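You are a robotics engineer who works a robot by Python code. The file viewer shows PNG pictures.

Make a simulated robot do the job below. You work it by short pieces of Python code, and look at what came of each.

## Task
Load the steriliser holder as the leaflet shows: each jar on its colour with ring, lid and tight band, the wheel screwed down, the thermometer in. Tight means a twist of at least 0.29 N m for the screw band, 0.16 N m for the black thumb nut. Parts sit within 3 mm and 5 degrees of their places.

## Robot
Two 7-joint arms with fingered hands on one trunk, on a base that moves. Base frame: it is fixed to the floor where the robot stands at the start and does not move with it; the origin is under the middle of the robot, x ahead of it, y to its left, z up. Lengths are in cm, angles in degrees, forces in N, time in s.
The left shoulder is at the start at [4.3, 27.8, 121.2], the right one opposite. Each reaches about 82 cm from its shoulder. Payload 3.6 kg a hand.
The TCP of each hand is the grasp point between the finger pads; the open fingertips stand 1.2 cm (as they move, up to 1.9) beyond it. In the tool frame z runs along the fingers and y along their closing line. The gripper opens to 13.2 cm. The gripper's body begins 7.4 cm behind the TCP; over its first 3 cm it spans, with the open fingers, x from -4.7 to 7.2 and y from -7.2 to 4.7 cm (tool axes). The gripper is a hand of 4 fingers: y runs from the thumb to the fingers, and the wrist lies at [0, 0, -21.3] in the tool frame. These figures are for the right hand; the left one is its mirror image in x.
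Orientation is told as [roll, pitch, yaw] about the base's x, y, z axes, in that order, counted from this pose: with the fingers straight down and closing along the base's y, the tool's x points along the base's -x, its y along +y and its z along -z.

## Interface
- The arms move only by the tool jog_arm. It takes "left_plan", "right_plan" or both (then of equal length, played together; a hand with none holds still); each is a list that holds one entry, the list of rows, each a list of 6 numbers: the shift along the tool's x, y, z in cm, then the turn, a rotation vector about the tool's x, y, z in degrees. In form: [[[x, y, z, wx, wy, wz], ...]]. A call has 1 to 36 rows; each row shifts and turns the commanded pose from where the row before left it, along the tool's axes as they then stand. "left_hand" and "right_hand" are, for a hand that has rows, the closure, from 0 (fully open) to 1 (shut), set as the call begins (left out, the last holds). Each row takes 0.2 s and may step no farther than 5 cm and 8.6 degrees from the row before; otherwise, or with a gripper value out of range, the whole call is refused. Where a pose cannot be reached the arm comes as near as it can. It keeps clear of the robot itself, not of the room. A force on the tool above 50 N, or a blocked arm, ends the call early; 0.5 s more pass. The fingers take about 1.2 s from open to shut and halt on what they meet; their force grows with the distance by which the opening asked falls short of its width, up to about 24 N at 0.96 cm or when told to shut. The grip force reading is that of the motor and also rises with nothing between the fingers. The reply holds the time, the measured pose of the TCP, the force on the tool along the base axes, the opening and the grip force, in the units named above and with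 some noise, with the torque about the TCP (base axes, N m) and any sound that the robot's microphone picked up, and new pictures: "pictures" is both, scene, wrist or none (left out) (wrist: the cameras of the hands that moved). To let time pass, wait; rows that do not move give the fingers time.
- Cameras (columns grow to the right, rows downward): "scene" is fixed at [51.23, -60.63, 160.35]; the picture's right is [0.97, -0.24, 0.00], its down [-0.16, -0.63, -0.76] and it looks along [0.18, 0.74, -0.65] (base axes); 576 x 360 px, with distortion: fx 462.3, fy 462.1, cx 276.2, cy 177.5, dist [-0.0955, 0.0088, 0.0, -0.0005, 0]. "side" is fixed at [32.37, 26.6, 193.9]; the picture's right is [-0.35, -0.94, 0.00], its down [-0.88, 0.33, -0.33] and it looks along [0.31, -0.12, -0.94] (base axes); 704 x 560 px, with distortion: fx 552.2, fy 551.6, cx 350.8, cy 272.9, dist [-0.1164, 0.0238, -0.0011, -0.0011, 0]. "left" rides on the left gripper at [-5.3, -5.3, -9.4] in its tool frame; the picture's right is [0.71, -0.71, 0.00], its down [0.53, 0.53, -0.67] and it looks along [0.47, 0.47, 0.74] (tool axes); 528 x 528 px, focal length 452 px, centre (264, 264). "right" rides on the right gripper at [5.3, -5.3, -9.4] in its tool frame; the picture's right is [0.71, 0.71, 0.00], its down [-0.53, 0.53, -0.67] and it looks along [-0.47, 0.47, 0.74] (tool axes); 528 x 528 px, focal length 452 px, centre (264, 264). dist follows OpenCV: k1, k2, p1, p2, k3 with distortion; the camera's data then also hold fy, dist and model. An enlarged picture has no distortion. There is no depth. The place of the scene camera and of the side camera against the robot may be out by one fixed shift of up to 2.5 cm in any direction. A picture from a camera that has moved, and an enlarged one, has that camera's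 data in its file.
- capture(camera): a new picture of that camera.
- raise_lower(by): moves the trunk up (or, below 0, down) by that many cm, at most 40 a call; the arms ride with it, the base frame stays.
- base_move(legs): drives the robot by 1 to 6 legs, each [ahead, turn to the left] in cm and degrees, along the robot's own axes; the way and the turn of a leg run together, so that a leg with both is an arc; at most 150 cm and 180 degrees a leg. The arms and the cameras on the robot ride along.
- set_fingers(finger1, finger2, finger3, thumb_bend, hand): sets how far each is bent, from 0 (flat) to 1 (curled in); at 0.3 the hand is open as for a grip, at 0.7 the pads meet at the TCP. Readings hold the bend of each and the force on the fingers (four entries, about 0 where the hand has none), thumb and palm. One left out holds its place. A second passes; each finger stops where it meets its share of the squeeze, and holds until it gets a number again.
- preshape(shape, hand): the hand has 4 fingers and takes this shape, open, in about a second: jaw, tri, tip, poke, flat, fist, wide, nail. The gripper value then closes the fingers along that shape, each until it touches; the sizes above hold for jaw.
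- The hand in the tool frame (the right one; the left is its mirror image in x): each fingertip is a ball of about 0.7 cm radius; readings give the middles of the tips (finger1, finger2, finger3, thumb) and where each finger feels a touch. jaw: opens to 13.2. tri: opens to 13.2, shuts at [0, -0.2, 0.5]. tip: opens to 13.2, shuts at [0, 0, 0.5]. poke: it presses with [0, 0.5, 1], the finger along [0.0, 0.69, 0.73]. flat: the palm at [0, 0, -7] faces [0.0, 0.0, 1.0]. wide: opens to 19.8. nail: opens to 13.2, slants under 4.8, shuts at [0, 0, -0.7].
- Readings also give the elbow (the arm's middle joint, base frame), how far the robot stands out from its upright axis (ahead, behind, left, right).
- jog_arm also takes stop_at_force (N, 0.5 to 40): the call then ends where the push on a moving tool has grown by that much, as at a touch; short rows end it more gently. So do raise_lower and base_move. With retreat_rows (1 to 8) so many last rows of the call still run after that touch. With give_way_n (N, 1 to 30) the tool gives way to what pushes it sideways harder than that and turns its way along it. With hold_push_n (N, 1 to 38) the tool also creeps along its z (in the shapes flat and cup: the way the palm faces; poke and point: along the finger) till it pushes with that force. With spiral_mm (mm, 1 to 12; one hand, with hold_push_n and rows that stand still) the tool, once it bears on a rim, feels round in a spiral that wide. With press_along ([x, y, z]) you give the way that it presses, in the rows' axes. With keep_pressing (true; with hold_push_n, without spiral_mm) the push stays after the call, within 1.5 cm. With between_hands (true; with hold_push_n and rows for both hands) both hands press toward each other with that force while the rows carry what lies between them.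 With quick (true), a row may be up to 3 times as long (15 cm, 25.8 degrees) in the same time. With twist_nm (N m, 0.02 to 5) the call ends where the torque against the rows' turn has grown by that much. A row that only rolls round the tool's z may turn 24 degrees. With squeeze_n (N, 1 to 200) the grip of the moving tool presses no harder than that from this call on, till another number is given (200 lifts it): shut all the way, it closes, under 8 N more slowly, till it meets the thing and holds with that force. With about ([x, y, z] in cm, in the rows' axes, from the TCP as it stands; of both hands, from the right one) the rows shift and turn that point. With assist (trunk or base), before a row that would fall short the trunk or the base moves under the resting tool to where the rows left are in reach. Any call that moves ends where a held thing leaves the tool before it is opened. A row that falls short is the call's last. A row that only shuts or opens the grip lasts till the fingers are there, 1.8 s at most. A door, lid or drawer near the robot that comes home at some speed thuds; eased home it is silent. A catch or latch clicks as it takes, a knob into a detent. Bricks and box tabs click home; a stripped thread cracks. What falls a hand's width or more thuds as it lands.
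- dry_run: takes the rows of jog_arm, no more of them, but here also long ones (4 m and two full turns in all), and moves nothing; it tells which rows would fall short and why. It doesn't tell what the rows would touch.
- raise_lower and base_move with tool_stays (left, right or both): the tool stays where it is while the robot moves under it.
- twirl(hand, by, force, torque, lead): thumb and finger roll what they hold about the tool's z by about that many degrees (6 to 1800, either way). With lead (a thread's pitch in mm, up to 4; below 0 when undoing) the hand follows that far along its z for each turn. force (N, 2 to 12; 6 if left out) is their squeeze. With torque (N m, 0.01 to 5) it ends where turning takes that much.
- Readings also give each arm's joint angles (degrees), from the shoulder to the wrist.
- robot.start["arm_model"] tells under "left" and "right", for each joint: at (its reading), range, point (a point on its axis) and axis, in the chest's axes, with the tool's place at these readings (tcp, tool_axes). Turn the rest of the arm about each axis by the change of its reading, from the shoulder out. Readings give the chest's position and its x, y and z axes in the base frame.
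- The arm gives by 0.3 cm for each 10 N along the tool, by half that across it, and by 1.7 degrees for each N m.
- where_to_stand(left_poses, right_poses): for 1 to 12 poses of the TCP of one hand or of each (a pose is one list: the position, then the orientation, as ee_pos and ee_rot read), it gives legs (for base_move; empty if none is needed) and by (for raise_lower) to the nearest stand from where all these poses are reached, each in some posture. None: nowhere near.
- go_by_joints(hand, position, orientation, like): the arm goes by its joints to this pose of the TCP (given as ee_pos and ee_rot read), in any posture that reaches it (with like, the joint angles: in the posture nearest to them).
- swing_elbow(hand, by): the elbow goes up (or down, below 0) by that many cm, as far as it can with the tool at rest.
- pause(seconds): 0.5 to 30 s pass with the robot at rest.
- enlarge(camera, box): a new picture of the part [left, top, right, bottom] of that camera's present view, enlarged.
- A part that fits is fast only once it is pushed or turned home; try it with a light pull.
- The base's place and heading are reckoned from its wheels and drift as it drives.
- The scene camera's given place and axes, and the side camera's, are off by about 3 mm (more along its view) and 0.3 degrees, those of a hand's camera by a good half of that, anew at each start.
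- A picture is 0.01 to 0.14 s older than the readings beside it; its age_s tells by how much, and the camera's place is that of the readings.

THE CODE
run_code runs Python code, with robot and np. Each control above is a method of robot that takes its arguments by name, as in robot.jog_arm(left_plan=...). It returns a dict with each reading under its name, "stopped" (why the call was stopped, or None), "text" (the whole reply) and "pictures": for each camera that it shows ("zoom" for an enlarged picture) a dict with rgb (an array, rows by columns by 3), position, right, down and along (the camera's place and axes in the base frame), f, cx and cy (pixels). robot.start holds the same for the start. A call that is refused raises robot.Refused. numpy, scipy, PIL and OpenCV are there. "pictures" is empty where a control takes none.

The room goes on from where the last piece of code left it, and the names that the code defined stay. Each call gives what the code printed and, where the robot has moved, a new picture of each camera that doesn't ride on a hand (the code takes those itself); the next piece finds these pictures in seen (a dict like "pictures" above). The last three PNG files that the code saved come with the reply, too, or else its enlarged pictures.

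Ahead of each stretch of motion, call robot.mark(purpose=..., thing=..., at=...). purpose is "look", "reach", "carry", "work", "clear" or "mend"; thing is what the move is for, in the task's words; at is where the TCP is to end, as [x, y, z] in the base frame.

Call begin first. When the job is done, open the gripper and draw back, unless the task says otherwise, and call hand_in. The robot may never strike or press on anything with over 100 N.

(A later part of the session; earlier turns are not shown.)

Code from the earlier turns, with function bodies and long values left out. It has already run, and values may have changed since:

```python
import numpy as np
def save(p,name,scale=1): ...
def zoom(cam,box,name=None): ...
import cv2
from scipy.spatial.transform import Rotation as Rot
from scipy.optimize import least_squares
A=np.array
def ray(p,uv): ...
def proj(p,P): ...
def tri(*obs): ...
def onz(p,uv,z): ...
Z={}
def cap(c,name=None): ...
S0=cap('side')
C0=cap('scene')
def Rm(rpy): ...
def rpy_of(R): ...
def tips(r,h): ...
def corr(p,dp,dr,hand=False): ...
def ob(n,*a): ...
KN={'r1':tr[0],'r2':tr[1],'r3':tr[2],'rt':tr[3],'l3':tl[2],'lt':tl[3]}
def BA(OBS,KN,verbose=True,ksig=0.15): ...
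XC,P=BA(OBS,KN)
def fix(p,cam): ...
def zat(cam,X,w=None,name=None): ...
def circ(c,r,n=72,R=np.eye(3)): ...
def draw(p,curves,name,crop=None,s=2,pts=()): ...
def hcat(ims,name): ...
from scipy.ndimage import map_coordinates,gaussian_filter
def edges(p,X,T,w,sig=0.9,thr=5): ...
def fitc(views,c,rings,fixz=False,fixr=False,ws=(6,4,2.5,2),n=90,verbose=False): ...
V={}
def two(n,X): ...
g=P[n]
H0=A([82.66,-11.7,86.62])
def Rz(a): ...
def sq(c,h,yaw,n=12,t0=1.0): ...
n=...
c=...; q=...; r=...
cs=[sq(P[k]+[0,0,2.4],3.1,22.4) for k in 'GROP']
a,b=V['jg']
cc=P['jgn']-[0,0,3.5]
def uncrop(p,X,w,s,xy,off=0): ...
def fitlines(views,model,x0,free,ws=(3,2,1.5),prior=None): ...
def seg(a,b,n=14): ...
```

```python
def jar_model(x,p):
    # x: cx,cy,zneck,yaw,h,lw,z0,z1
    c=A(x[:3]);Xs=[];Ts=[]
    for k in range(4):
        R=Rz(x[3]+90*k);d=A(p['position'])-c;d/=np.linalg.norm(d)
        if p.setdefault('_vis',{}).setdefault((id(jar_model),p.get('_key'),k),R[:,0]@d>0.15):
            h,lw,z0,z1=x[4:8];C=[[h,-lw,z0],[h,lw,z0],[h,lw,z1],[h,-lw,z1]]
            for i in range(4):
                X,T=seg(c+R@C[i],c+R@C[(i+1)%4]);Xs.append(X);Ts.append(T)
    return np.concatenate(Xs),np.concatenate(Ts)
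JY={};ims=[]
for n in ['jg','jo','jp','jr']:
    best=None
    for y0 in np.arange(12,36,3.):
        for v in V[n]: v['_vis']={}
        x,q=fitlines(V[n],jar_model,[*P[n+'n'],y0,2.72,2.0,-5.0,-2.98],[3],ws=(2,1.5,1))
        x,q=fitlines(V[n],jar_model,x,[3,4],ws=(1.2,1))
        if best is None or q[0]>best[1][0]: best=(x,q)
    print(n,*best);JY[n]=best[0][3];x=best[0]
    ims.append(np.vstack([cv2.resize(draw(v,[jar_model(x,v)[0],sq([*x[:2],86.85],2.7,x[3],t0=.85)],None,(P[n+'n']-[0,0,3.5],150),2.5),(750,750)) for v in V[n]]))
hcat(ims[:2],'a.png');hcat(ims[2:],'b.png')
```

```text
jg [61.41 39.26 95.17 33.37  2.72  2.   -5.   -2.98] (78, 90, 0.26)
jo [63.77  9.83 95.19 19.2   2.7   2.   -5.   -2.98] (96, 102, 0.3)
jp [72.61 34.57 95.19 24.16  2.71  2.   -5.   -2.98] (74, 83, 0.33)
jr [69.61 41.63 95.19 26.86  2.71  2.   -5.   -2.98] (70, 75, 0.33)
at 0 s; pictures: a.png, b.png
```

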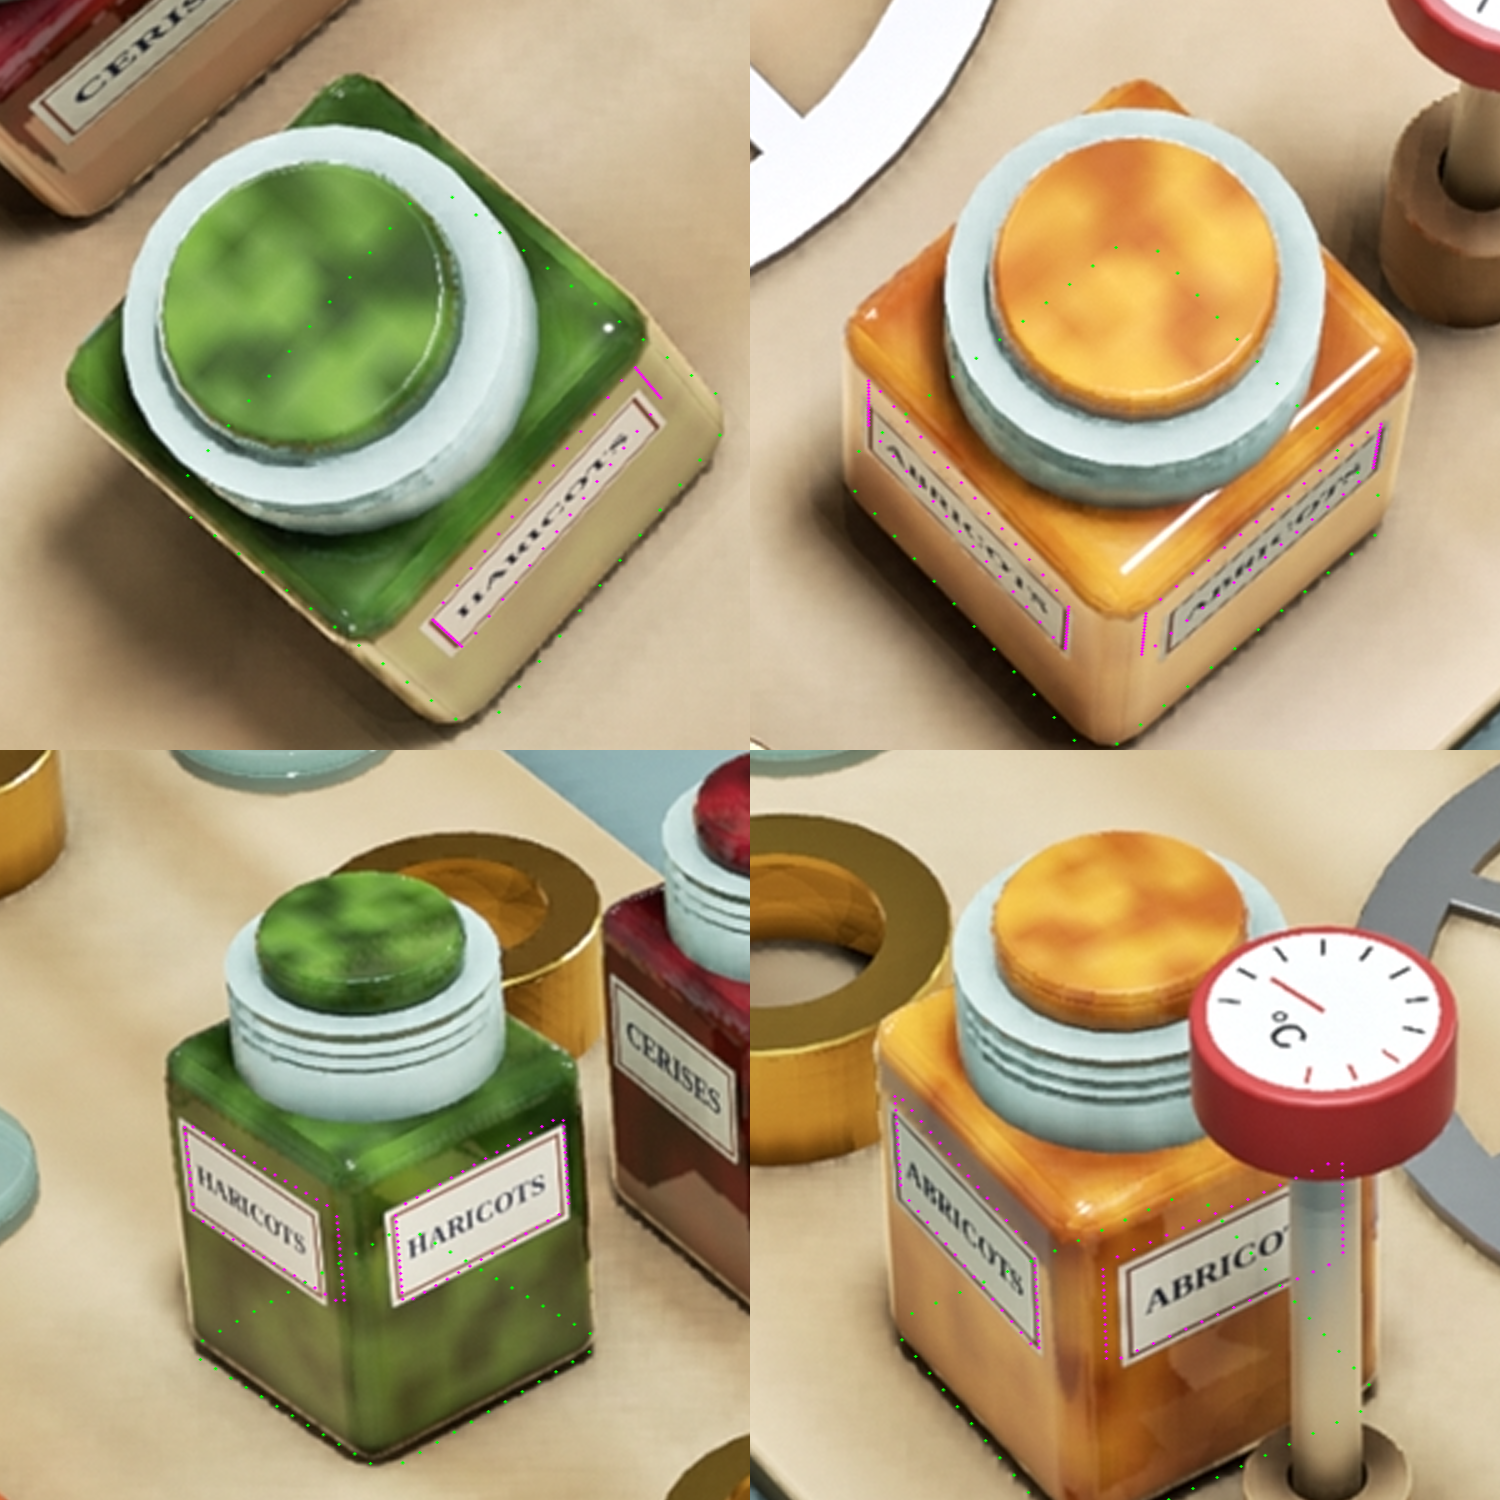

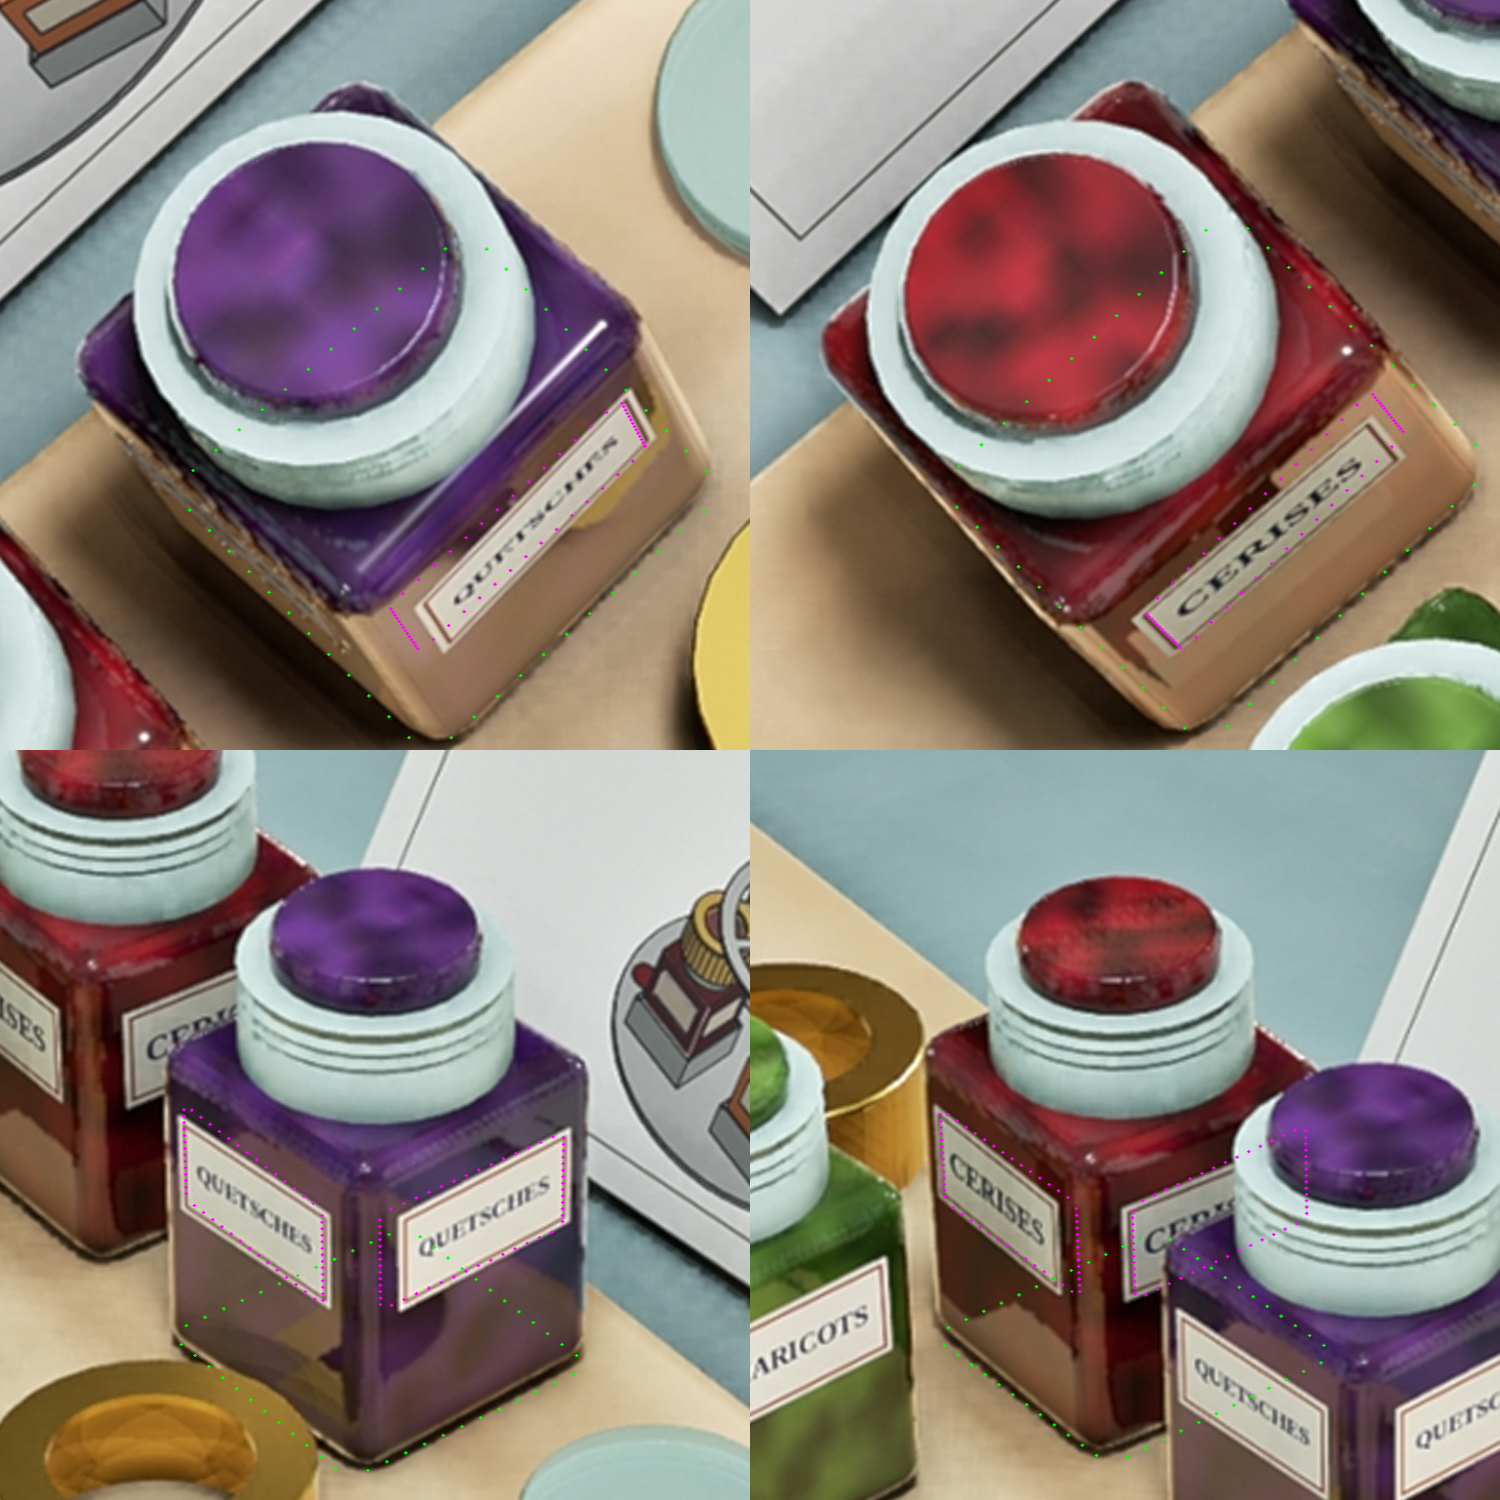

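```python
picks={'jg':(0,[(421,627),(636,389),(665,418),(452,654)],[(178,1119),(319,1205),(327,1303),(186,1212),(385,1212),(565,1126),(571,1219),(393,1306)]),
'jo':(750,[(867,396),(1068,606),(1069,657),(868,448),(1168,613),(1388,420),(1382,469),(1163,660)],[(892,1104),(1036,1253),(1043,1357),(900,1203),(1119,1262),(1124,1365)]),
'jp':(0,[(414,607),(632,389),(657,431),(443,654)],[(176,1114),(327,1208),(333,1307),(183,1207),(397,1213),(572,1128),(573,1225),(400,1311)]),
'jr':(750,[(1133,619),(1379,416),(1406,453),(1163,657)],[(933,1105),(1055,1198),(1063,1294),(943,1196),(1120,1208),(1126,1301)])}
def corners(c,yaw,h,lw,z0,z1,p):
    out=[]
    for k in range(4):
        R=Rz(yaw+90*k);d=A(p['position'])-c;d/=np.linalg.norm(d)
        if R[:,0]@d>0.12: out+=[c+R@[h,s*lw,z] for s in(-1,1) for z in (z0,z1)]
    return A(out)
JN=['jg','jo','jp','jr']
def res(x):
    o=[]
    for i,n in enumerate(JN):
        off,sa,sb=picks[n]
        for p,L,yo in zip(V[n],(sa,sb),(0,750)):
            uv=proj(p,corners(P[n+'n']+[x[8+2*i],x[9+2*i],0],x[4+i],*x[:4],p))
            for q in L:
                e=A(uncrop(p,P[n+'n']-[0,0,3.5],150,2.5,(q[0],q[1]-yo),off));d=uv-e;o+=list(d[np.argmin((d**2).sum(1))])
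    return np.r_[o,x[8:]/0.03]
s=least_squares(res,[2.72,2,-5,-3,30,23,28,23]+[0]*8,loss='soft_l1');print(s.x,np.std(s.fun))
JY=dict(zip(JN,s.x[4:8]))
C=A([P[k][:2] for k in 'GROP']);H0=np.r_[C.mean(0),86.57]
HY=np.mean([np.degrees(np.arctan2(*(c-H0[:2])[::-1]))-a for c,a in zip(C,(45,135,-135,-45))]);print('holder',H0,HY,np.linalg.norm(C-H0[:2],axis=1))
V['T']=[zat('side',P['tube']+[-4,-2,4]),zat('scene',P['tube']+[-4,-2,4])]
print('tube',*fitc(V['T'],P['tube'],[(0,0.55),(0,0.95)],ws=(3,2)))
two('hub',P['hub']-[0,0,1]);
print('hub',*fitc(V['hub'],P['hub'],[(0,0.45),(0,1.25,'far')],ws=(3,2)))
print('rim',*fitc(V['hub'],P['hub']-[0,0,1.2],[(0,6.8,'near'),(0,8.1,'far')],ws=(8,6,3,2)))
two('thermo',P['thermo']-[0,0,5]);print('thermo',*fitc(V['thermo'],P['thermo'],[(0,1.5),(0,1.75,'far')],ws=(4,3,2)))
hcat([draw(v,[],None,None,1.5) for v in V['hub']],'a.png')
hcat([draw(v,[circ(P['thermo']-[0,0,z],r,30) for z,r in[(0,1.75),(1.5,1.75),(8.8,1.2),(11.9,1.2),(8.8,.47)]],None,(P['thermo']-[0,0,5.5],160),2.5) for v in V['thermo']],'b.png')
hcat([draw(v,[circ(H0+[0,0,z],r,20) for z,r in[(12.8,.4),(10,.4),(0,.4)]],None,None,1.5) for v in V['T']],'c.png')
```

```text
[ 2.83  1.98 -4.96 -2.96 29.56 21.93 27.97 22.71  0.   -0.01  0.   -0.01  0.01 -0.02 -0.   -0.01] 1.0397279394294934
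holder [ 82.65 -11.69  86.57] 22.76037150545878 [7.34 7.33 7.35 7.33]
tube [92.6  -7.52 90.46] [0.56 0.9 ] (305, 0.26)
hub [76.29 14.77 88.32] [0.46 1.14] (266, 0.16)
rim [76.29 14.77 87.12] [6.67 7.93] (159, 0.25)
thermo [65.4   4.06 98.7 ] [1.55 1.75] (267, 0.25)
at 0 s; pictures: a.png, b.png, c.png
```

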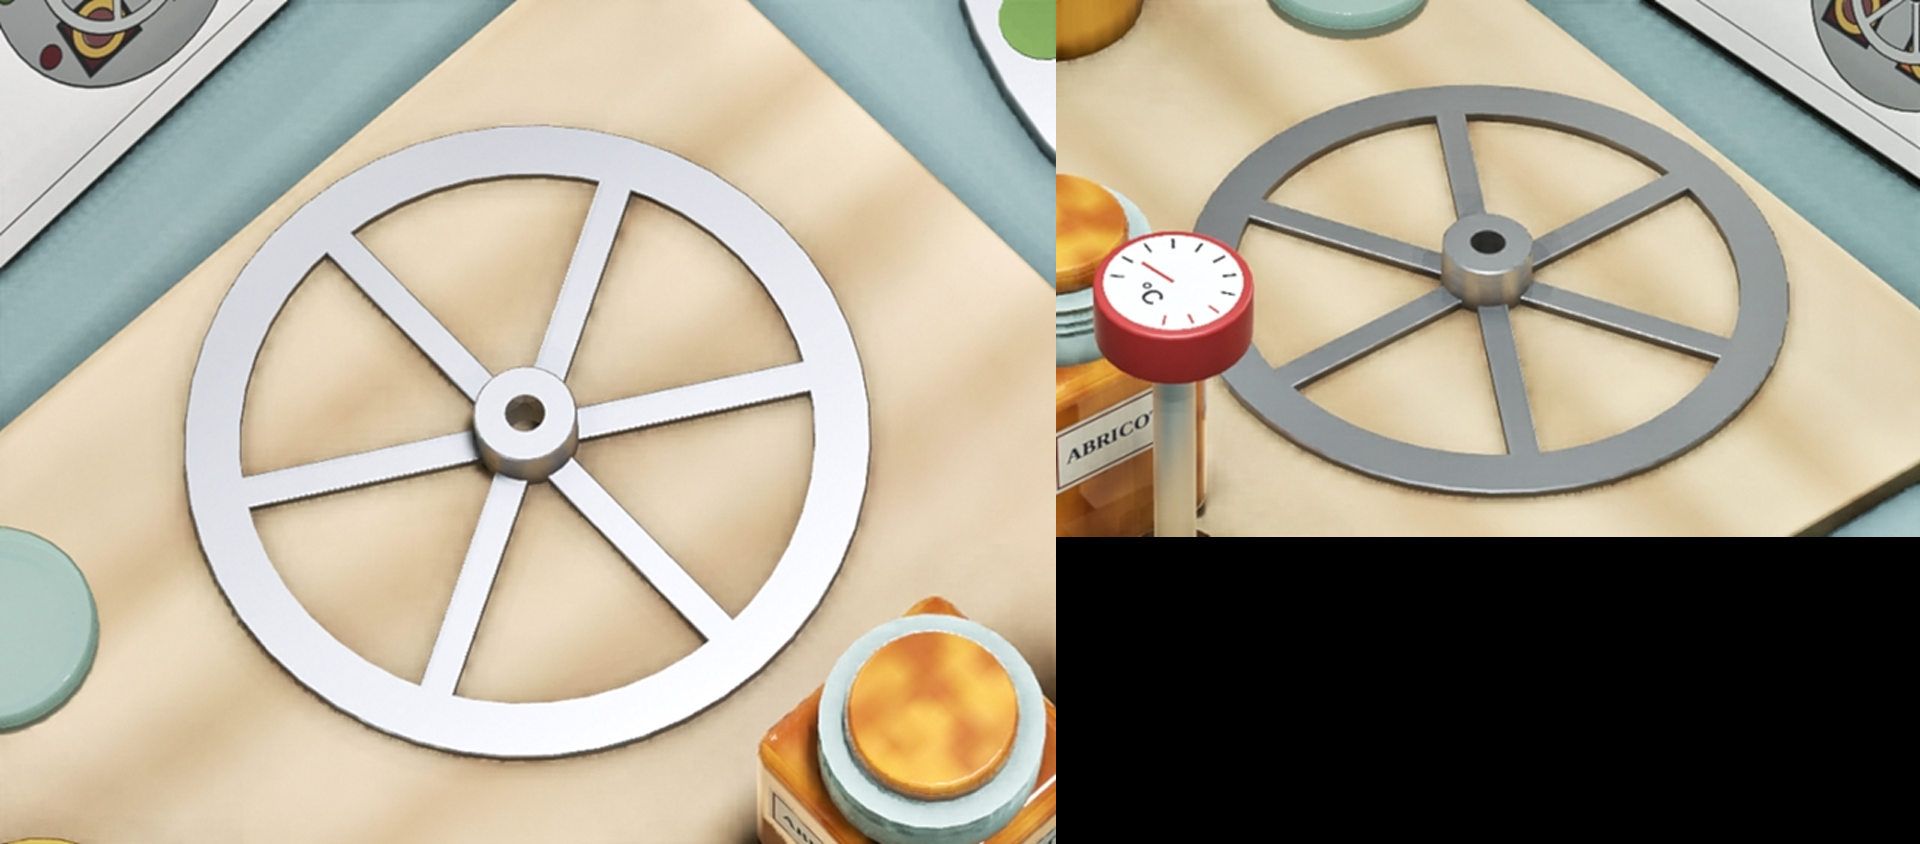

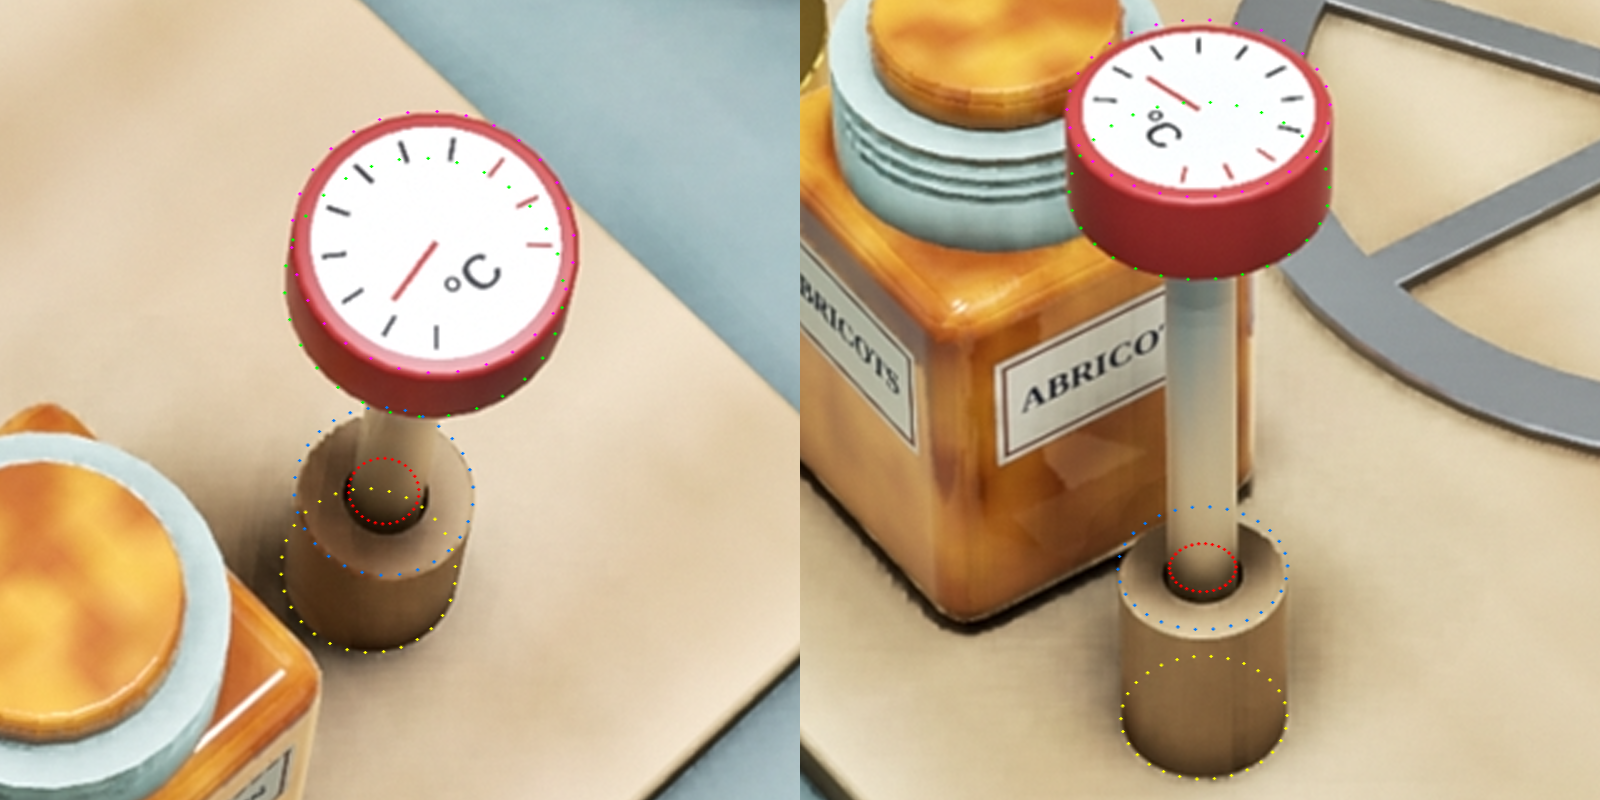

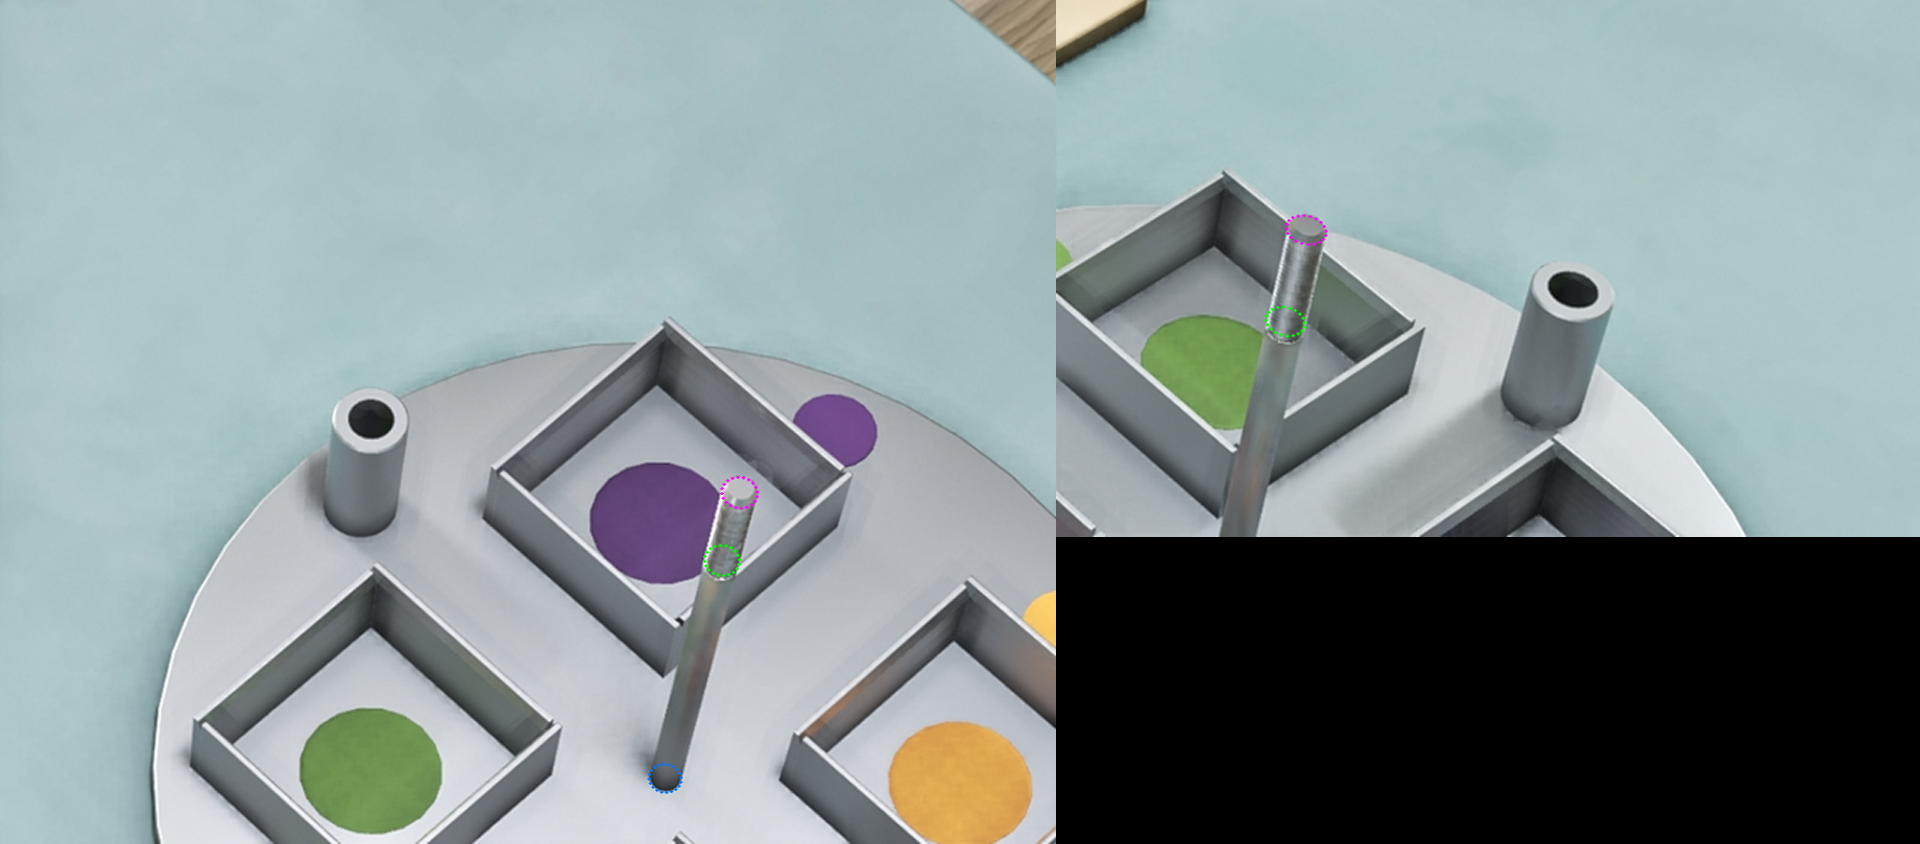

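```python
P['tube']=A([92.6,-7.52,90.46]);P['hub']=A([76.29,14.77,88.32]);P['thermo']=A([65.4,4.06,98.7]);P['rod']=np.r_[H0[:2],99.4]
RT=Rz(HY)
def uv_(X): return A(X)@RT
s0=fix(S0,'side');c0=fix(C0,'scene')
for n,a,b in [('TL',(79,195),(311,19)),('TR',(257,47.5),(441,76)),('BR',(321.5,165),(381,195))]:
    X,e=tri((s0,a),(c0,b));print(n,X,uv_(X),round(e,2))
print('BL',uv_(onz(s0,(181,298),86.3)))
for n,uv in [('FR',(557,170)),('BR',(376,26)),('BL',(24,304)),('edge',(400,322))]: print(n,uv_(onz(s0,uv,86.1)))
for n in P: 
    if n not in KN: print(n,uv_(P[n]),end='; ')
AM=robot.start['arm_model']
def fk(h,q,full=False):
    m=AM[h];R=np.eye(3);t=np.zeros(3);pts=[];ax=[]
    for i in range(7):
        p=R@A(m['point'][i])+t;a=R@A(m['axis'][i]);a/=np.linalg.norm(a);pts.append(p);ax.append(a)
        th=np.radians(q[i]-m['at'][i]);K=A([[0,-a[2],a[1]],[a[2],0,-a[0]],[-a[1],a[0],0]])
        Ri=np.eye(3)+np.sin(th)*K+(1-np.cos(th))*K@K
        R=Ri@R;t=Ri@(t-p)+p
    X=R@A(m['tcp'])+t;T=R@A(m['tool_axes']).T
    return (X,T,A(pts),A(ax)) if full else (X,T)
print();print(fk('left',AM['left']['at']))
def ik(h,X,T,q0,chest,it=60,margin=3):
    cp,cR=chest;Xc=cR.T@(A(X)-cp);Tc=cR.T@T;q=A(q0,float);rg=A(AM[h]['range']);lo=rg[:,0]+margin;hi=rg[:,1]-margin
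    for _ in range(it):
        x,t,pts,ax=fk(h,q,True);e=np.r_[Xc-x,20*Rot.from_matrix(Tc@t.T).as_rotvec()]
        if np.linalg.norm(e)<0.02: break
        J=np.vstack([np.cross(ax,x-pts).T,20*ax.T]);w=np.ones(7)
        for k in range(2):
            Jw=J*w;dq=w*(Jw.T@np.linalg.solve(Jw@Jw.T+0.5*np.eye(6),e))
            w=np.where(((q<=lo)&(dq<0))|((q>=hi)&(dq>0)),0,w)
        dq=np.degrees(dq);dq*=min(1,15/max(1e-9,abs(dq).max()));q=np.clip(q+dq,lo,hi)
    return q,np.linalg.norm(e),cR@pts[3]+cp
def chest_at(x,y,hd,dz=0):
    R=Rz(hd);return A([x,y,0])+R@A([0.51,0.06,119.85+dz]),R@A(robot.start['chest axes']).T
```

```text
TL [ 87.78  53.39 112.26] [101.6   15.27 112.26] 0.0
TR [105.88  15.99 112.7 ] [103.83 -26.22 112.7 ] 0.05
BR [92.91  9.26 86.47] [ 89.26 -27.4   86.47] 0.0
BL [86.39 14.24 86.3 ]
FR [ 52.35 -65.43  86.1 ]
BR [109.82 -64.58  86.1 ]
BL [108.68  39.87  86.1 ]
edge [ 52.16 -14.74  86.1 ]
O [ 66.5  -47.96  86.57]; R [ 66.51 -37.58  86.56]; band1 [62.08 -6.47 89.23]; band2 [73.51  0.96 89.24]; band4 [73.31 32.77 89.27]; g [ 75.66 -32.4   86.63]; hub [ 76.06 -15.9   88.32]; jg [71.85 12.39 95.84]; jo [ 62.69 -15.64  95.83]; jp [80.36  3.74 95.9 ]; jr [80.36 11.43 95.81]; lid1 [67.05  0.96 87.47]; lid2 [80.89 -3.67 87.44]; lid3 [67.   21.95 87.43]; lid4 [81.3  32.13 87.64]; nut [66.64 30.85 88.71]; o [ 67.67 -53.15  86.69]; p [ 75.7  -53.13  86.66]; r [ 67.71 -32.39  86.6 ]; ring3 [60.8  21.91 87.88]; ring4 [60.8  32.42 87.86]; rodtop [ 71.7  -42.77  99.41]; thermo [ 61.88 -21.56  98.7 ]; tube [ 82.48 -42.76  90.46]; band3 [78.63 21.01 89.24]; ring1 [60.84  0.92 87.88]; ring2 [60.84 11.43 87.86]; jon [ 62.6  -15.61  95.19]; jpn [80.33  3.79 95.19]; jrn [80.3  11.46 95.19]; jgn [71.82 12.44 95.17]; G [ 76.89 -37.57  86.57]; P [ 76.88 -47.94  86.59]; rod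 [ 71.69 -42.76  99.4 ]; 
(array([40.85, 26.52, -8.76]), array([[-1.  , -0.  ,  0.02],
       [-0.  ,  1.  ,  0.  ],
       [-0.02,  0.  , -1.  ]]))
at 0 s; pictures: none, as the robot has not moved
```

```python
P['lid4']=fitc(V['lid4'],[62.57,61.13,87.45],[(0,2.45,'far'),(-0.6,2.45,'near')],fixz=True,ws=(3,2))[0]
TG={'lid4':(P['lid4'],88.5),'band4':(P['band4'],89),'ring4':(P['ring4'],88.5),'nut':(P['nut'],88.5),'jr':(P['jrn'],95),'lid2':(P['lid2'],88.5),'ring1':(P['ring1'],88.5),'ring2':(P['ring2'],88.5),'jo':(P['jon'],95),'jo+':(P['jon'],107),'thermo':(P['thermo'],106),'P':(P['P'],95),'P+':(P['P'],108),'O':(P['O'],95),'R':(P['R'],105),'tube':(P['tube'],112)}
def swivel_best(h,X,ch):
    """analytic-ish: sample elbow swivel, return best margin over first six joints"""
    best=None
    for q0 in (AM[h]['at'],[20,80,-30,60,-60,90,0],[-30,70,0,60,-10,60,0],[40,40,-60,70,-60,70,0],[0,50,-50,60,-50,60,0]):
        for yaw in (0,):
            q,e,el=ik(h,X,Rm([0,0,yaw]),q0,ch)
            if e<0.1:
                rg=A(AM[h]['range']);m=np.minimum(q-rg[:,0],rg[:,1]-q)[:6].min()
                if best is None or m>best[0]: best=(m,q,el)
    return best
import copy
rg7=copy.deepcopy(AM['left']['range']);AM['left']['range'][6]=[-720,720]
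for rel,gap,vs,dz in [(-60,3,-7,0),(-50,3,-7,0),(-70,3,-7,0),(-60,3,-4,-5)]:
    ext=25*np.cos(np.radians(rel))+22.5*abs(np.sin(np.radians(rel)))
    sh=Rz(rel)@[4.3,27.8,0];uc=52.2-gap-ext;vc=vs-sh[1];c=RT@[uc,vc,0];ch=chest_at(c[0],c[1],HY+rel,dz)
    S=ch[0]+ch[1]@AM['left']['point'][1]
    print(rel,dz,c[:2],HY+rel,'shoulder',uv_(S))
    for n,(X,z) in TG.items():
        X=np.r_[X[:2],z];b=swivel_best('left',X,ch)
        print('  ',n,round(np.linalg.norm(X+[0,0,21.3]-S),1),None if b is None else (round(b[0]),b[1].round(),uv_(b[2]).round()))
AM['left']['range']=rg7
```

```text
-60 0 [22.52 -9.18] -37.23962849454122 shoulder [ 43.54  -6.98 121.29]
   lid4 55.6 (37, array([ -29.,  106.,  -86.,   62.,   33.,   50., -173.]), array([ 68.,  12., 126.]))
   band4 50.9 (36, array([ -22.,  111., -103.,   81.,   50.,   46., -195.]), array([ 68.,  11., 129.]))
   ring4 44.5 (37, array([ -29.,  110., -108.,  102., -106.,  -47.,  -49.]), array([ 68.,  12., 129.]))
   nut 45.8 (3, array([  19.,  116., -144.,   96.,   55.,   38., -211.]), array([ 67.,  12., 131.]))
   jr 41.4 (13, array([  13.,  134.,  -89.,  105.,  -23.,   31., -118.]), array([ 63.,   9., 139.]))
   lid2 39.2 (29, array([ 19., 118., -71., 110., -70.,  36., -60.]), array([ 68.,   9., 133.]))
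   ring1 22.2 None
   ring2 27.8 (5, array([ -8., 130., -96., 139., -59., -15., -91.]), array([ 66.,   7., 138.]))
   jo 21.5 None
   jo+ 22.1 None
   thermo 24.2 (7, array([-59., 112.,  67., 137., -72.,  79.,  -2.]), array([ 70.,   6., 132.]))
   P 53.0 (30, array([ 72.,  55., -69.,  68., -92.,  85., -26.]), array([ 72., -20., 119.]))
   P+ 53.4 (16, array([ 83.,  58., -64.,  67., -88.,  99., -27.]), array([ 72., -20., 125.]))
   O 47.2 (31, array([ 73.,  55., -71.,  88., -93.,  84.,  -6.]), array([ 72., -20., 119.]))
   R 38.6 (22, array([ 72.,  76., -60., 112., -83.,  93.,  -1.]), array([ 75., -10., 124.]))
   tube 54.2 (11, array([ 83.,  65., -61.,  64., -88., 104., -36.]), array([ 73., -16., 126.]))
-50 0 [ 23.   -13.75] -27.23962849454122 shoulder [ 40.05  -6.96 121.29]
   lid4 58.0 (45, array([   4.,  102.,  -99.,   47.,    7.,   55., -157.]), array([ 63.,  15., 124.]))
   band4 53.0 (34, array([ -23.,  113.,  -83.,   72.,   23.,   43., -174.]), array([ 62.,  14., 129.]))
   ring4 46.0 (4, array([  33.,  123., -143.,   94.,   30.,   30., -197.]), array([ 58.,  16., 133.]))
   nut 47.6 (28, array([   5.,  119., -112.,   90.,   29.,   33., -187.]), array([ 60.,  14., 133.]))
   jr 44.5 (21, array([ 36., 126., -88.,  96., -51.,  46., -99.]), array([ 58.,  14., 135.]))
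   lid2 42.6 (45, array([-16., 102., -16.,  99., -81.,  57., -61.]), array([ 64.,  14., 125.]))
   ring1 25.0 (3, array([ -63.,   66.,   32.,  140., -113.,   76.,  -45.]), array([ 48.,  25., 118.]))
   ring2 30.0 (11, array([-16., 133., -75., 133., -73.,  -5., -75.]), array([ 61.,   8., 139.]))
   jo 24.7 (7, array([-59., 116.,  39., 137., -91.,  59., -12.]), array([ 64.,   9., 131.]))
   jo+ 25.1 (7, array([-59., 106.,  69., 135., -72.,  84., -18.]), array([ 62.,  13., 130.]))
   thermo 26.9 (11, array([-55., 120.,  61., 131., -71.,  75., -12.]), array([ 64.,   7., 134.]))
   P 55.3 (30, array([ 76.,  44., -71.,  58., -92.,  85., -34.]), array([ 68., -20., 119.]))
   P+ 55.7 (17, array([ 87.,  47., -67.,  57., -89.,  98., -35.]), array([ 68., -21., 125.]))
   O 49.0 (30, array([ 76.,  47., -72.,  82., -93.,  85., -12.]), array([ 69., -19., 119.]))
   R 40.8 (21, array([ 76.,  67., -62., 106., -85.,  94.,  -8.]), array([ 71.,  -9., 124.]))
   tube 56.8 (12, array([ 89.,  53., -65.,  51., -90., 103., -45.]), array([ 69., -18., 127.]))
-70 0 [22.81 -3.95] -47.23962849454122 shoulder [ 47.21  -7.   121.29]
   lid4 53.2 (18, array([  -9.,  102., -129.,   74.,   62.,   56., -194.]), array([ 75.,   8., 125.]))
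   band4 48.8 (31, array([ -25.,  105., -116.,   90.,   71.,   54., -212.]), array([ 74.,   9., 126.]))
   ring4 43.3 (4, array([ -62.,   -1.,   84.,  107., -118.,  101., -131.]), array([ 34.,  21., 106.]))
   nut 44.1 (21, array([ -45.,  106.,  -97.,  104., -100.,  -51.,  -49.]), array([ 74.,   9., 128.]))
   jr 38.2 (7, array([  19.,  140., -108.,  114.,  -14.,   25., -128.]), array([ 66.,   7., 141.]))
   lid2 35.7 (21, array([ 22., 126., -86., 119., -71.,  24., -55.]), array([ 72.,   6., 136.]))
   ring1 19.5 None
   ring2 25.6 None
   jo 18.3 None
   jo+ 19.0 None
   thermo 21.5 None
   P 50.8 (31, array([ 67.,  65., -66.,  76., -91.,  84., -19.]), array([ 76., -19., 119.]))
   P+ 51.2 (16, array([ 78.,  68., -61.,  75., -87.,  99., -19.]), array([ 76., -19., 125.]))
   O 45.5 (32, array([ 69.,  63., -70.,  93., -92.,  83.,   1.]), array([ 75., -21., 120.]))
   R 36.5 (24, array([ 69.,  84., -58., 117., -81.,  91.,   6.]), array([ 78., -11., 125.]))
   tube 51.6 (11, array([ 76.,  77., -57.,  73., -86., 104., -28.]), array([ 77., -15., 126.]))
-60 -5 [21.36 -6.41] -37.23962849454122 shoulder [ 43.54  -3.98 116.29]
   lid4 52.7 (30, array([ -11.,  117., -101.,   73.,   29.,   49., -172.]), array([ 68.,  13., 127.]))
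   band4 47.7 (15, array([  22.,  127., -132.,   89.,   22.,   39., -179.]), array([ 64.,  15., 131.]))
   ring4 40.8 (4, array([ -62.,   15.,   80.,  111., -112.,  107., -120.]), array([ 33.,  26., 103.]))
   nut 42.3 (6, array([  40.,  141., -140.,  104.,   -4.,   28., -165.]), array([ 57.,  18., 134.]))
   jr 39.9 (6, array([ 33., 141., -92., 109., -45.,  44., -98.]), array([ 59.,  15., 135.]))
   lid2 37.9 (24, array([ 24., 123., -67., 113., -68.,  44., -57.]), array([ 67.,  12., 130.]))
   ring1 19.1 None
   ring2 24.1 None
   jo 22.3 (3, array([-62., 108.,  55., 141., -84.,  72.,  -3.]), array([ 69.,  11., 125.]))
   jo+ 25.4 (8, array([-58., 105.,  80., 135., -64.,  93.,  -6.]), array([ 69.,  13., 126.]))
   thermo 27.7 (10, array([-56., 118.,  73., 129., -64.,  85.,  -2.]), array([ 70.,   6., 129.]))
   P 55.2 (25, array([ 78.,  51., -68.,  59., -91.,  90., -29.]), array([ 71., -20., 116.]))
   P+ 56.7 (11, array([ 91.,  51., -65.,  52., -89., 104., -32.]), array([ 69., -21., 122.]))
   O 49.6 (25, array([ 79.,  52., -69.,  81., -90.,  90.,  -8.]), array([ 71., -19., 117.]))
   R 41.9 (15, array([ 79.,  71., -59., 103., -80., 100.,  -2.]), array([ 74., -10., 121.]))
   tube 57.5 (6, array([ 92.,  57., -63.,  47., -91., 109., -42.]), array([ 71., -18., 124.]))
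at 0 s; pictures: none, as the robot has not moved
```

```python
def sweep(h,X,ch,q0,step=4):
    """follow the self-motion both ways, ignoring limits; returns list of (margin,q,elbow)"""
    keep=AM[h]['range'];rg=A(keep);AM[h]['range']=[[-720,720]]*3+[[-1,175]]+[[-720,720]]*3
    T=Rm([0,0,0]);q,e,el=ik(h,X,T,q0,ch,it=150);out=[]
    if e<0.1:
        for sg in (1,-1):
            qq=q.copy();last=None
            for k in range(45):
                x,t,pts,ax=fk(h,qq,True);J=np.vstack([np.cross(ax,x-pts).T,20*ax.T]);n=np.linalg.svd(J)[2][-1]
                n=n*(sg*np.sign(n[2]) if last is None else np.sign(n@last));last=n
                qq,e,el=ik(h,X,T,qq+n*step*1.5,ch)
                if e>0.1: break
                out.append((np.minimum(qq-rg[:,0],rg[:,1]-qq)[:6].min(),qq.copy(),el))
    AM[h]['range']=keep
    return out
def stand(rel,us,vs,dz=0):
    sh=Rz(rel)@[4.3,27.8,0];c=RT@[us-sh[0],vs-sh[1],0]
    ext=25*np.cos(np.radians(rel))+22.5*abs(np.sin(np.radians(rel)))
    return c,HY+rel,52.2-(us-sh[0])-ext,chest_at(c[0],c[1],HY+rel,dz)
for rel,us,vs,dz in [(-45,37.5,-7,0),(-60,37.5,-7,0),(-45,37.5,-7,-5)]:
    c,hd,gap,ch=stand(rel,us,vs,dz);S=ch[0]+ch[1]@AM['left']['point'][1]
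    print(rel,dz,c[:2],hd,'gap',gap)
    for n,(X,z) in TG.items():
        X=np.r_[X[:2],z];o=sweep('left',X,ch,[30,80,-50,90,-70,70,0])
        if not o: print('  ',n,None);continue
        b=max(o,key=lambda a:a[0]);g=[a for a in o if a[0]>4]
        print('  ',n,round(np.linalg.norm(X+[0,0,21.3]-S),1),round(b[0]),b[1].round(),uv_(b[2]).round(),'elbow z',(round(min(a[2][2] for a in g)),round(max(a[2][2] for a in g))) if g else None)
```

```text
-45 0 [ 22.79 -16.05] -22.23962849454122 gap 3.810555569727171
   lid4 59.8 30 [  10.   95.  -88.   32.  -11.   64. -150.] [ 60.  15. 120.] elbow z (110, 120)
   band4 54.5 36 [ -27.  111.  -66.   64.    5.   46. -160.] [ 58.  16. 128.] elbow z (113, 128)
   ring4 47.1 28 [ -22.  119.  -89.   92.   39.   34. -198.] [ 57.  15. 132.] elbow z (131, 133)
   nut 49.0 29 [  -8.  118.  -91.   85.   17.   34. -174.] [ 57.  15. 132.] elbow z (131, 132)
   jr 46.8 28 [ 46. 119. -89.  90. -58.  54. -97.] [ 56.  16. 132.] elbow z (126, 137)
   lid2 44.9 50 [ 10.  96. -34.  94. -85.  64. -65.] [ 61.  14. 122.] elbow z (102, 130)
   ring1 27.1 8 [ -36.  139.  -33.  136. -129.    8.    2.] [ 60.   4. 139.] elbow z (127, 139)
   ring2 31.8 15 [  40.  132. -109.  129.  -90.   23.  -69.] [ 51.  17. 136.] elbow z (131, 138)
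   jo 26.9 8 [   4.   69.   -1.  136. -104.  106.  -22.] [ 60.  12. 109.] elbow z (107, 132)
   jo+ 27.4 10 [ 13. 103.   0. 134. -72.  90. -21.] [ 61.  13. 128.] elbow z (118, 132)
   thermo 29.0 12 [ 42.  83. -23. 132. -80. 103.  -8.] [ 66.   6. 120.] elbow z (117, 138)
   P 57.0 43 [  91.   38. -104.   49.  -64.   72.  -44.] [ 65. -23. 124.] elbow z (110, 128)
   P+ 57.3 33 [ 106.   41. -110.   48.  -54.   82.  -47.] [ 63. -23. 132.] elbow z (121, 135)
   O 50.4 46 [ 93.  43. -99.  78. -75.  69. -19.] [ 66. -21. 126.] elbow z (108, 134)
   R 42.4 42 [ 106.   66. -104.  102.  -70.   73.  -17.] [ 66. -10. 134.] elbow z (117, 143)
   tube 58.7 28 [ 108.   44. -119.   39.  -47.   87.  -59.] [ 64. -21. 133.] elbow z (124, 135)
-60 0 [ 17.04 -11.48] -37.23962849454122 gap 8.939934640057526
   lid4 59.8 35 [ -20.   96.  -88.   37.   21.   62. -159.] [ 62.  14. 121.] elbow z (110, 121)
   band4 54.5 40 [ -13.  107. -107.   67.   39.   50. -180.] [ 63.  12. 127.] elbow z (126, 128)
   ring4 47.1 35 [ -30.  112. -101.   94.   64.   45. -213.] [ 62.  11. 129.] elbow z (129, 130)
   nut 49.1 34 [ -29.  113.  -93.   87.   52.   42. -197.] [ 62.  10. 130.] elbow z (130, 131)
   jr 46.8 20 [  22.  127.  -90.   90.  -30.   42. -113.] [ 59.  10. 136.] elbow z (124, 137)
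   lid2 44.9 35 [ 43. 112. -91.  95. -65.  44. -71.] [ 64.   8. 130.] elbow z (129, 134)
   ring1 27.1 6 [  77.  140. -133.  138. -110.   44.  -40.] [ 53.  19. 131.] elbow z (130, 139)
   ring2 31.8 14 [  18.  133. -108.  130.  -61.    3.  -89.] [ 57.  10. 138.] elbow z (136, 138)
   jo 26.9 9 [-20. 138. -18. 135. -74.  31. -22.] [ 60.  -0. 141.] elbow z (128, 141)
   jo+ 27.4 8 [ 28. 137. -38. 136. -58.  60. -35.] [ 55.   9. 141.] elbow z (119, 143)
   thermo 28.9 14 [  1. 131.  -7. 130. -59.  61. -23.] [ 59.   4. 140.] elbow z (131, 144)
   P 57.0 42 [  86.   52. -103.   49.  -65.   73.  -43.] [ 65. -23. 124.] elbow z (109, 128)
   P+ 57.3 33 [ 103.   54. -114.   48.  -54.   82.  -47.] [ 63. -23. 131.] elbow z (121, 134)
   O 50.4 45 [  90.   57. -102.   78.  -73.   68.  -19.] [ 65. -21. 126.] elbow z (108, 133)
   R 42.4 40 [ 105.   80. -107.  102.  -71.   74.  -17.] [ 67.  -9. 133.] elbow z (117, 140)
   tube 58.6 27 [ 105.   58. -119.   39.  -51.   88.  -59.] [ 64. -21. 132.] elbow z (124, 134)
-45 -5 [ 22.79 -16.05] -22.23962849454122 gap 3.810555569727171
   lid4 59.0 36 [  10.  103.  -87.   38.  -13.   66. -149.] [ 60.  16. 119.] elbow z (106, 119)
   band4 53.8 30 [  -1.  117.  -91.   68.    3.   50. -161.] [ 57.  15. 127.] elbow z (118, 127)
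   ring4 46.2 21 [ -24.  126.  -91.   94.   40.   40. -198.] [ 57.  12. 130.] elbow z (128, 132)
   nut 48.1 22 [ -11.  125.  -90.   88.   18.   39. -176.] [ 57.  13. 130.] elbow z (126, 131)
   jr 46.5 24 [ 57. 123. -91.  90. -62.  63. -96.] [ 54.  17. 128.] elbow z (113, 134)
   lid2 43.9 46 [  4. 101. -24.  96. -80.  68. -65.] [ 61.  14. 120.] elbow z (102, 125)
   ring1 25.4 4 [ 101.  143. -131.  140. -103.   69.  -52.] [ 45.  23. 121.] elbow z None
   ring2 30.3 7 [ 21. 140. -91. 132. -64.  20. -89.] [ 49.  14. 136.] elbow z (133, 138)
   jo 26.5 8 [  8.  83.  -1. 136. -90.  99. -18.] [ 62.  13. 112.] elbow z (108, 127)
   jo+ 29.1 14 [ 14. 130.  -6. 130. -53.  73. -36.] [ 54.  11. 135.] elbow z (127, 139)
   thermo 30.4 14 [ 63.  92. -40. 130. -70.  98. -11.] [ 65.   7. 122.] elbow z (117, 134)
   P 56.8 40 [  97.   40. -107.   51.  -60.   75.  -44.] [ 64. -23. 122.] elbow z (108, 126)
   P+ 58.2 28 [ 112.   38. -119.   43.  -45.   86.  -51.] [ 61. -23. 129.] elbow z (120, 131)
   O 50.2 43 [ 100.   45. -101.   79.  -70.   72.  -20.] [ 65. -20. 124.] elbow z (107, 132)
   R 43.3 38 [ 114.   66. -106.  100.  -64.   77.  -20.] [ 65.  -9. 132.] elbow z (117, 139)
   tube 59.9 21 [ 111.   40. -124.   28.  -41.   94.  -65.] [ 62. -23. 129.] elbow z (124, 130)
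at 0 s; pictures: none, as the robot has not moved
```

```python
for i in range(4):
    r=robot.capture(camera='left');p=r['pictures']['left'];print(p['position'].tolist(),p['along'].tolist(),p['right'].tolist())
print(r['text'])
print(robot.start['left_ee_pos'],robot.start['left_ee_rot'])
c,hd,gap,ch=stand(-50,37.2,-7,0);print(c,hd,gap)
poses=[[*P['lid4'][:2],88.5,0,0,110],[*P['ring1'][:2],88.5,0,0,0],[*P['jon'][:2],95,0,0,0],[*P['P'][:2],95,0,0,0],[*P['tube'][:2],104,0,0,0],[*P['ring4'][:2],88.5,0,0,110]]
r=robot.where_to_stand(left_poses=[[float(v) for v in p] for p in poses]);print(r['text'])
zoom('side',[230,300,560,560],'a.png');zoom('scene',[60,150,400,360],'b.png')
```

```text
[46.64, 21.19, 119.56] [-0.4737, 0.4713, -0.744] [-0.7066, -0.7076, 0.0017]
[46.64, 21.19, 119.56] [-0.4737, 0.4713, -0.744] [-0.7066, -0.7076, 0.0017]
[46.64, 21.19, 119.56] [-0.4737, 0.4713, -0.744] [-0.7066, -0.7076, 0.0017]
[46.64, 21.19, 119.56] [-0.4737, 0.4713, -0.744] [-0.7066, -0.7076, 0.0017]
taken
[41.19, 26.54, 110.14] [0.0, 0.1, 0.0]
[ 20.46 -14.81   0.  ] -27.23962849454122 5.7543320280192205
legs: [[15.0, 0.0], [0.0, -60.0]]
by: 0.0
at 0 s; pictures: scene, side, a.png, b.png
```

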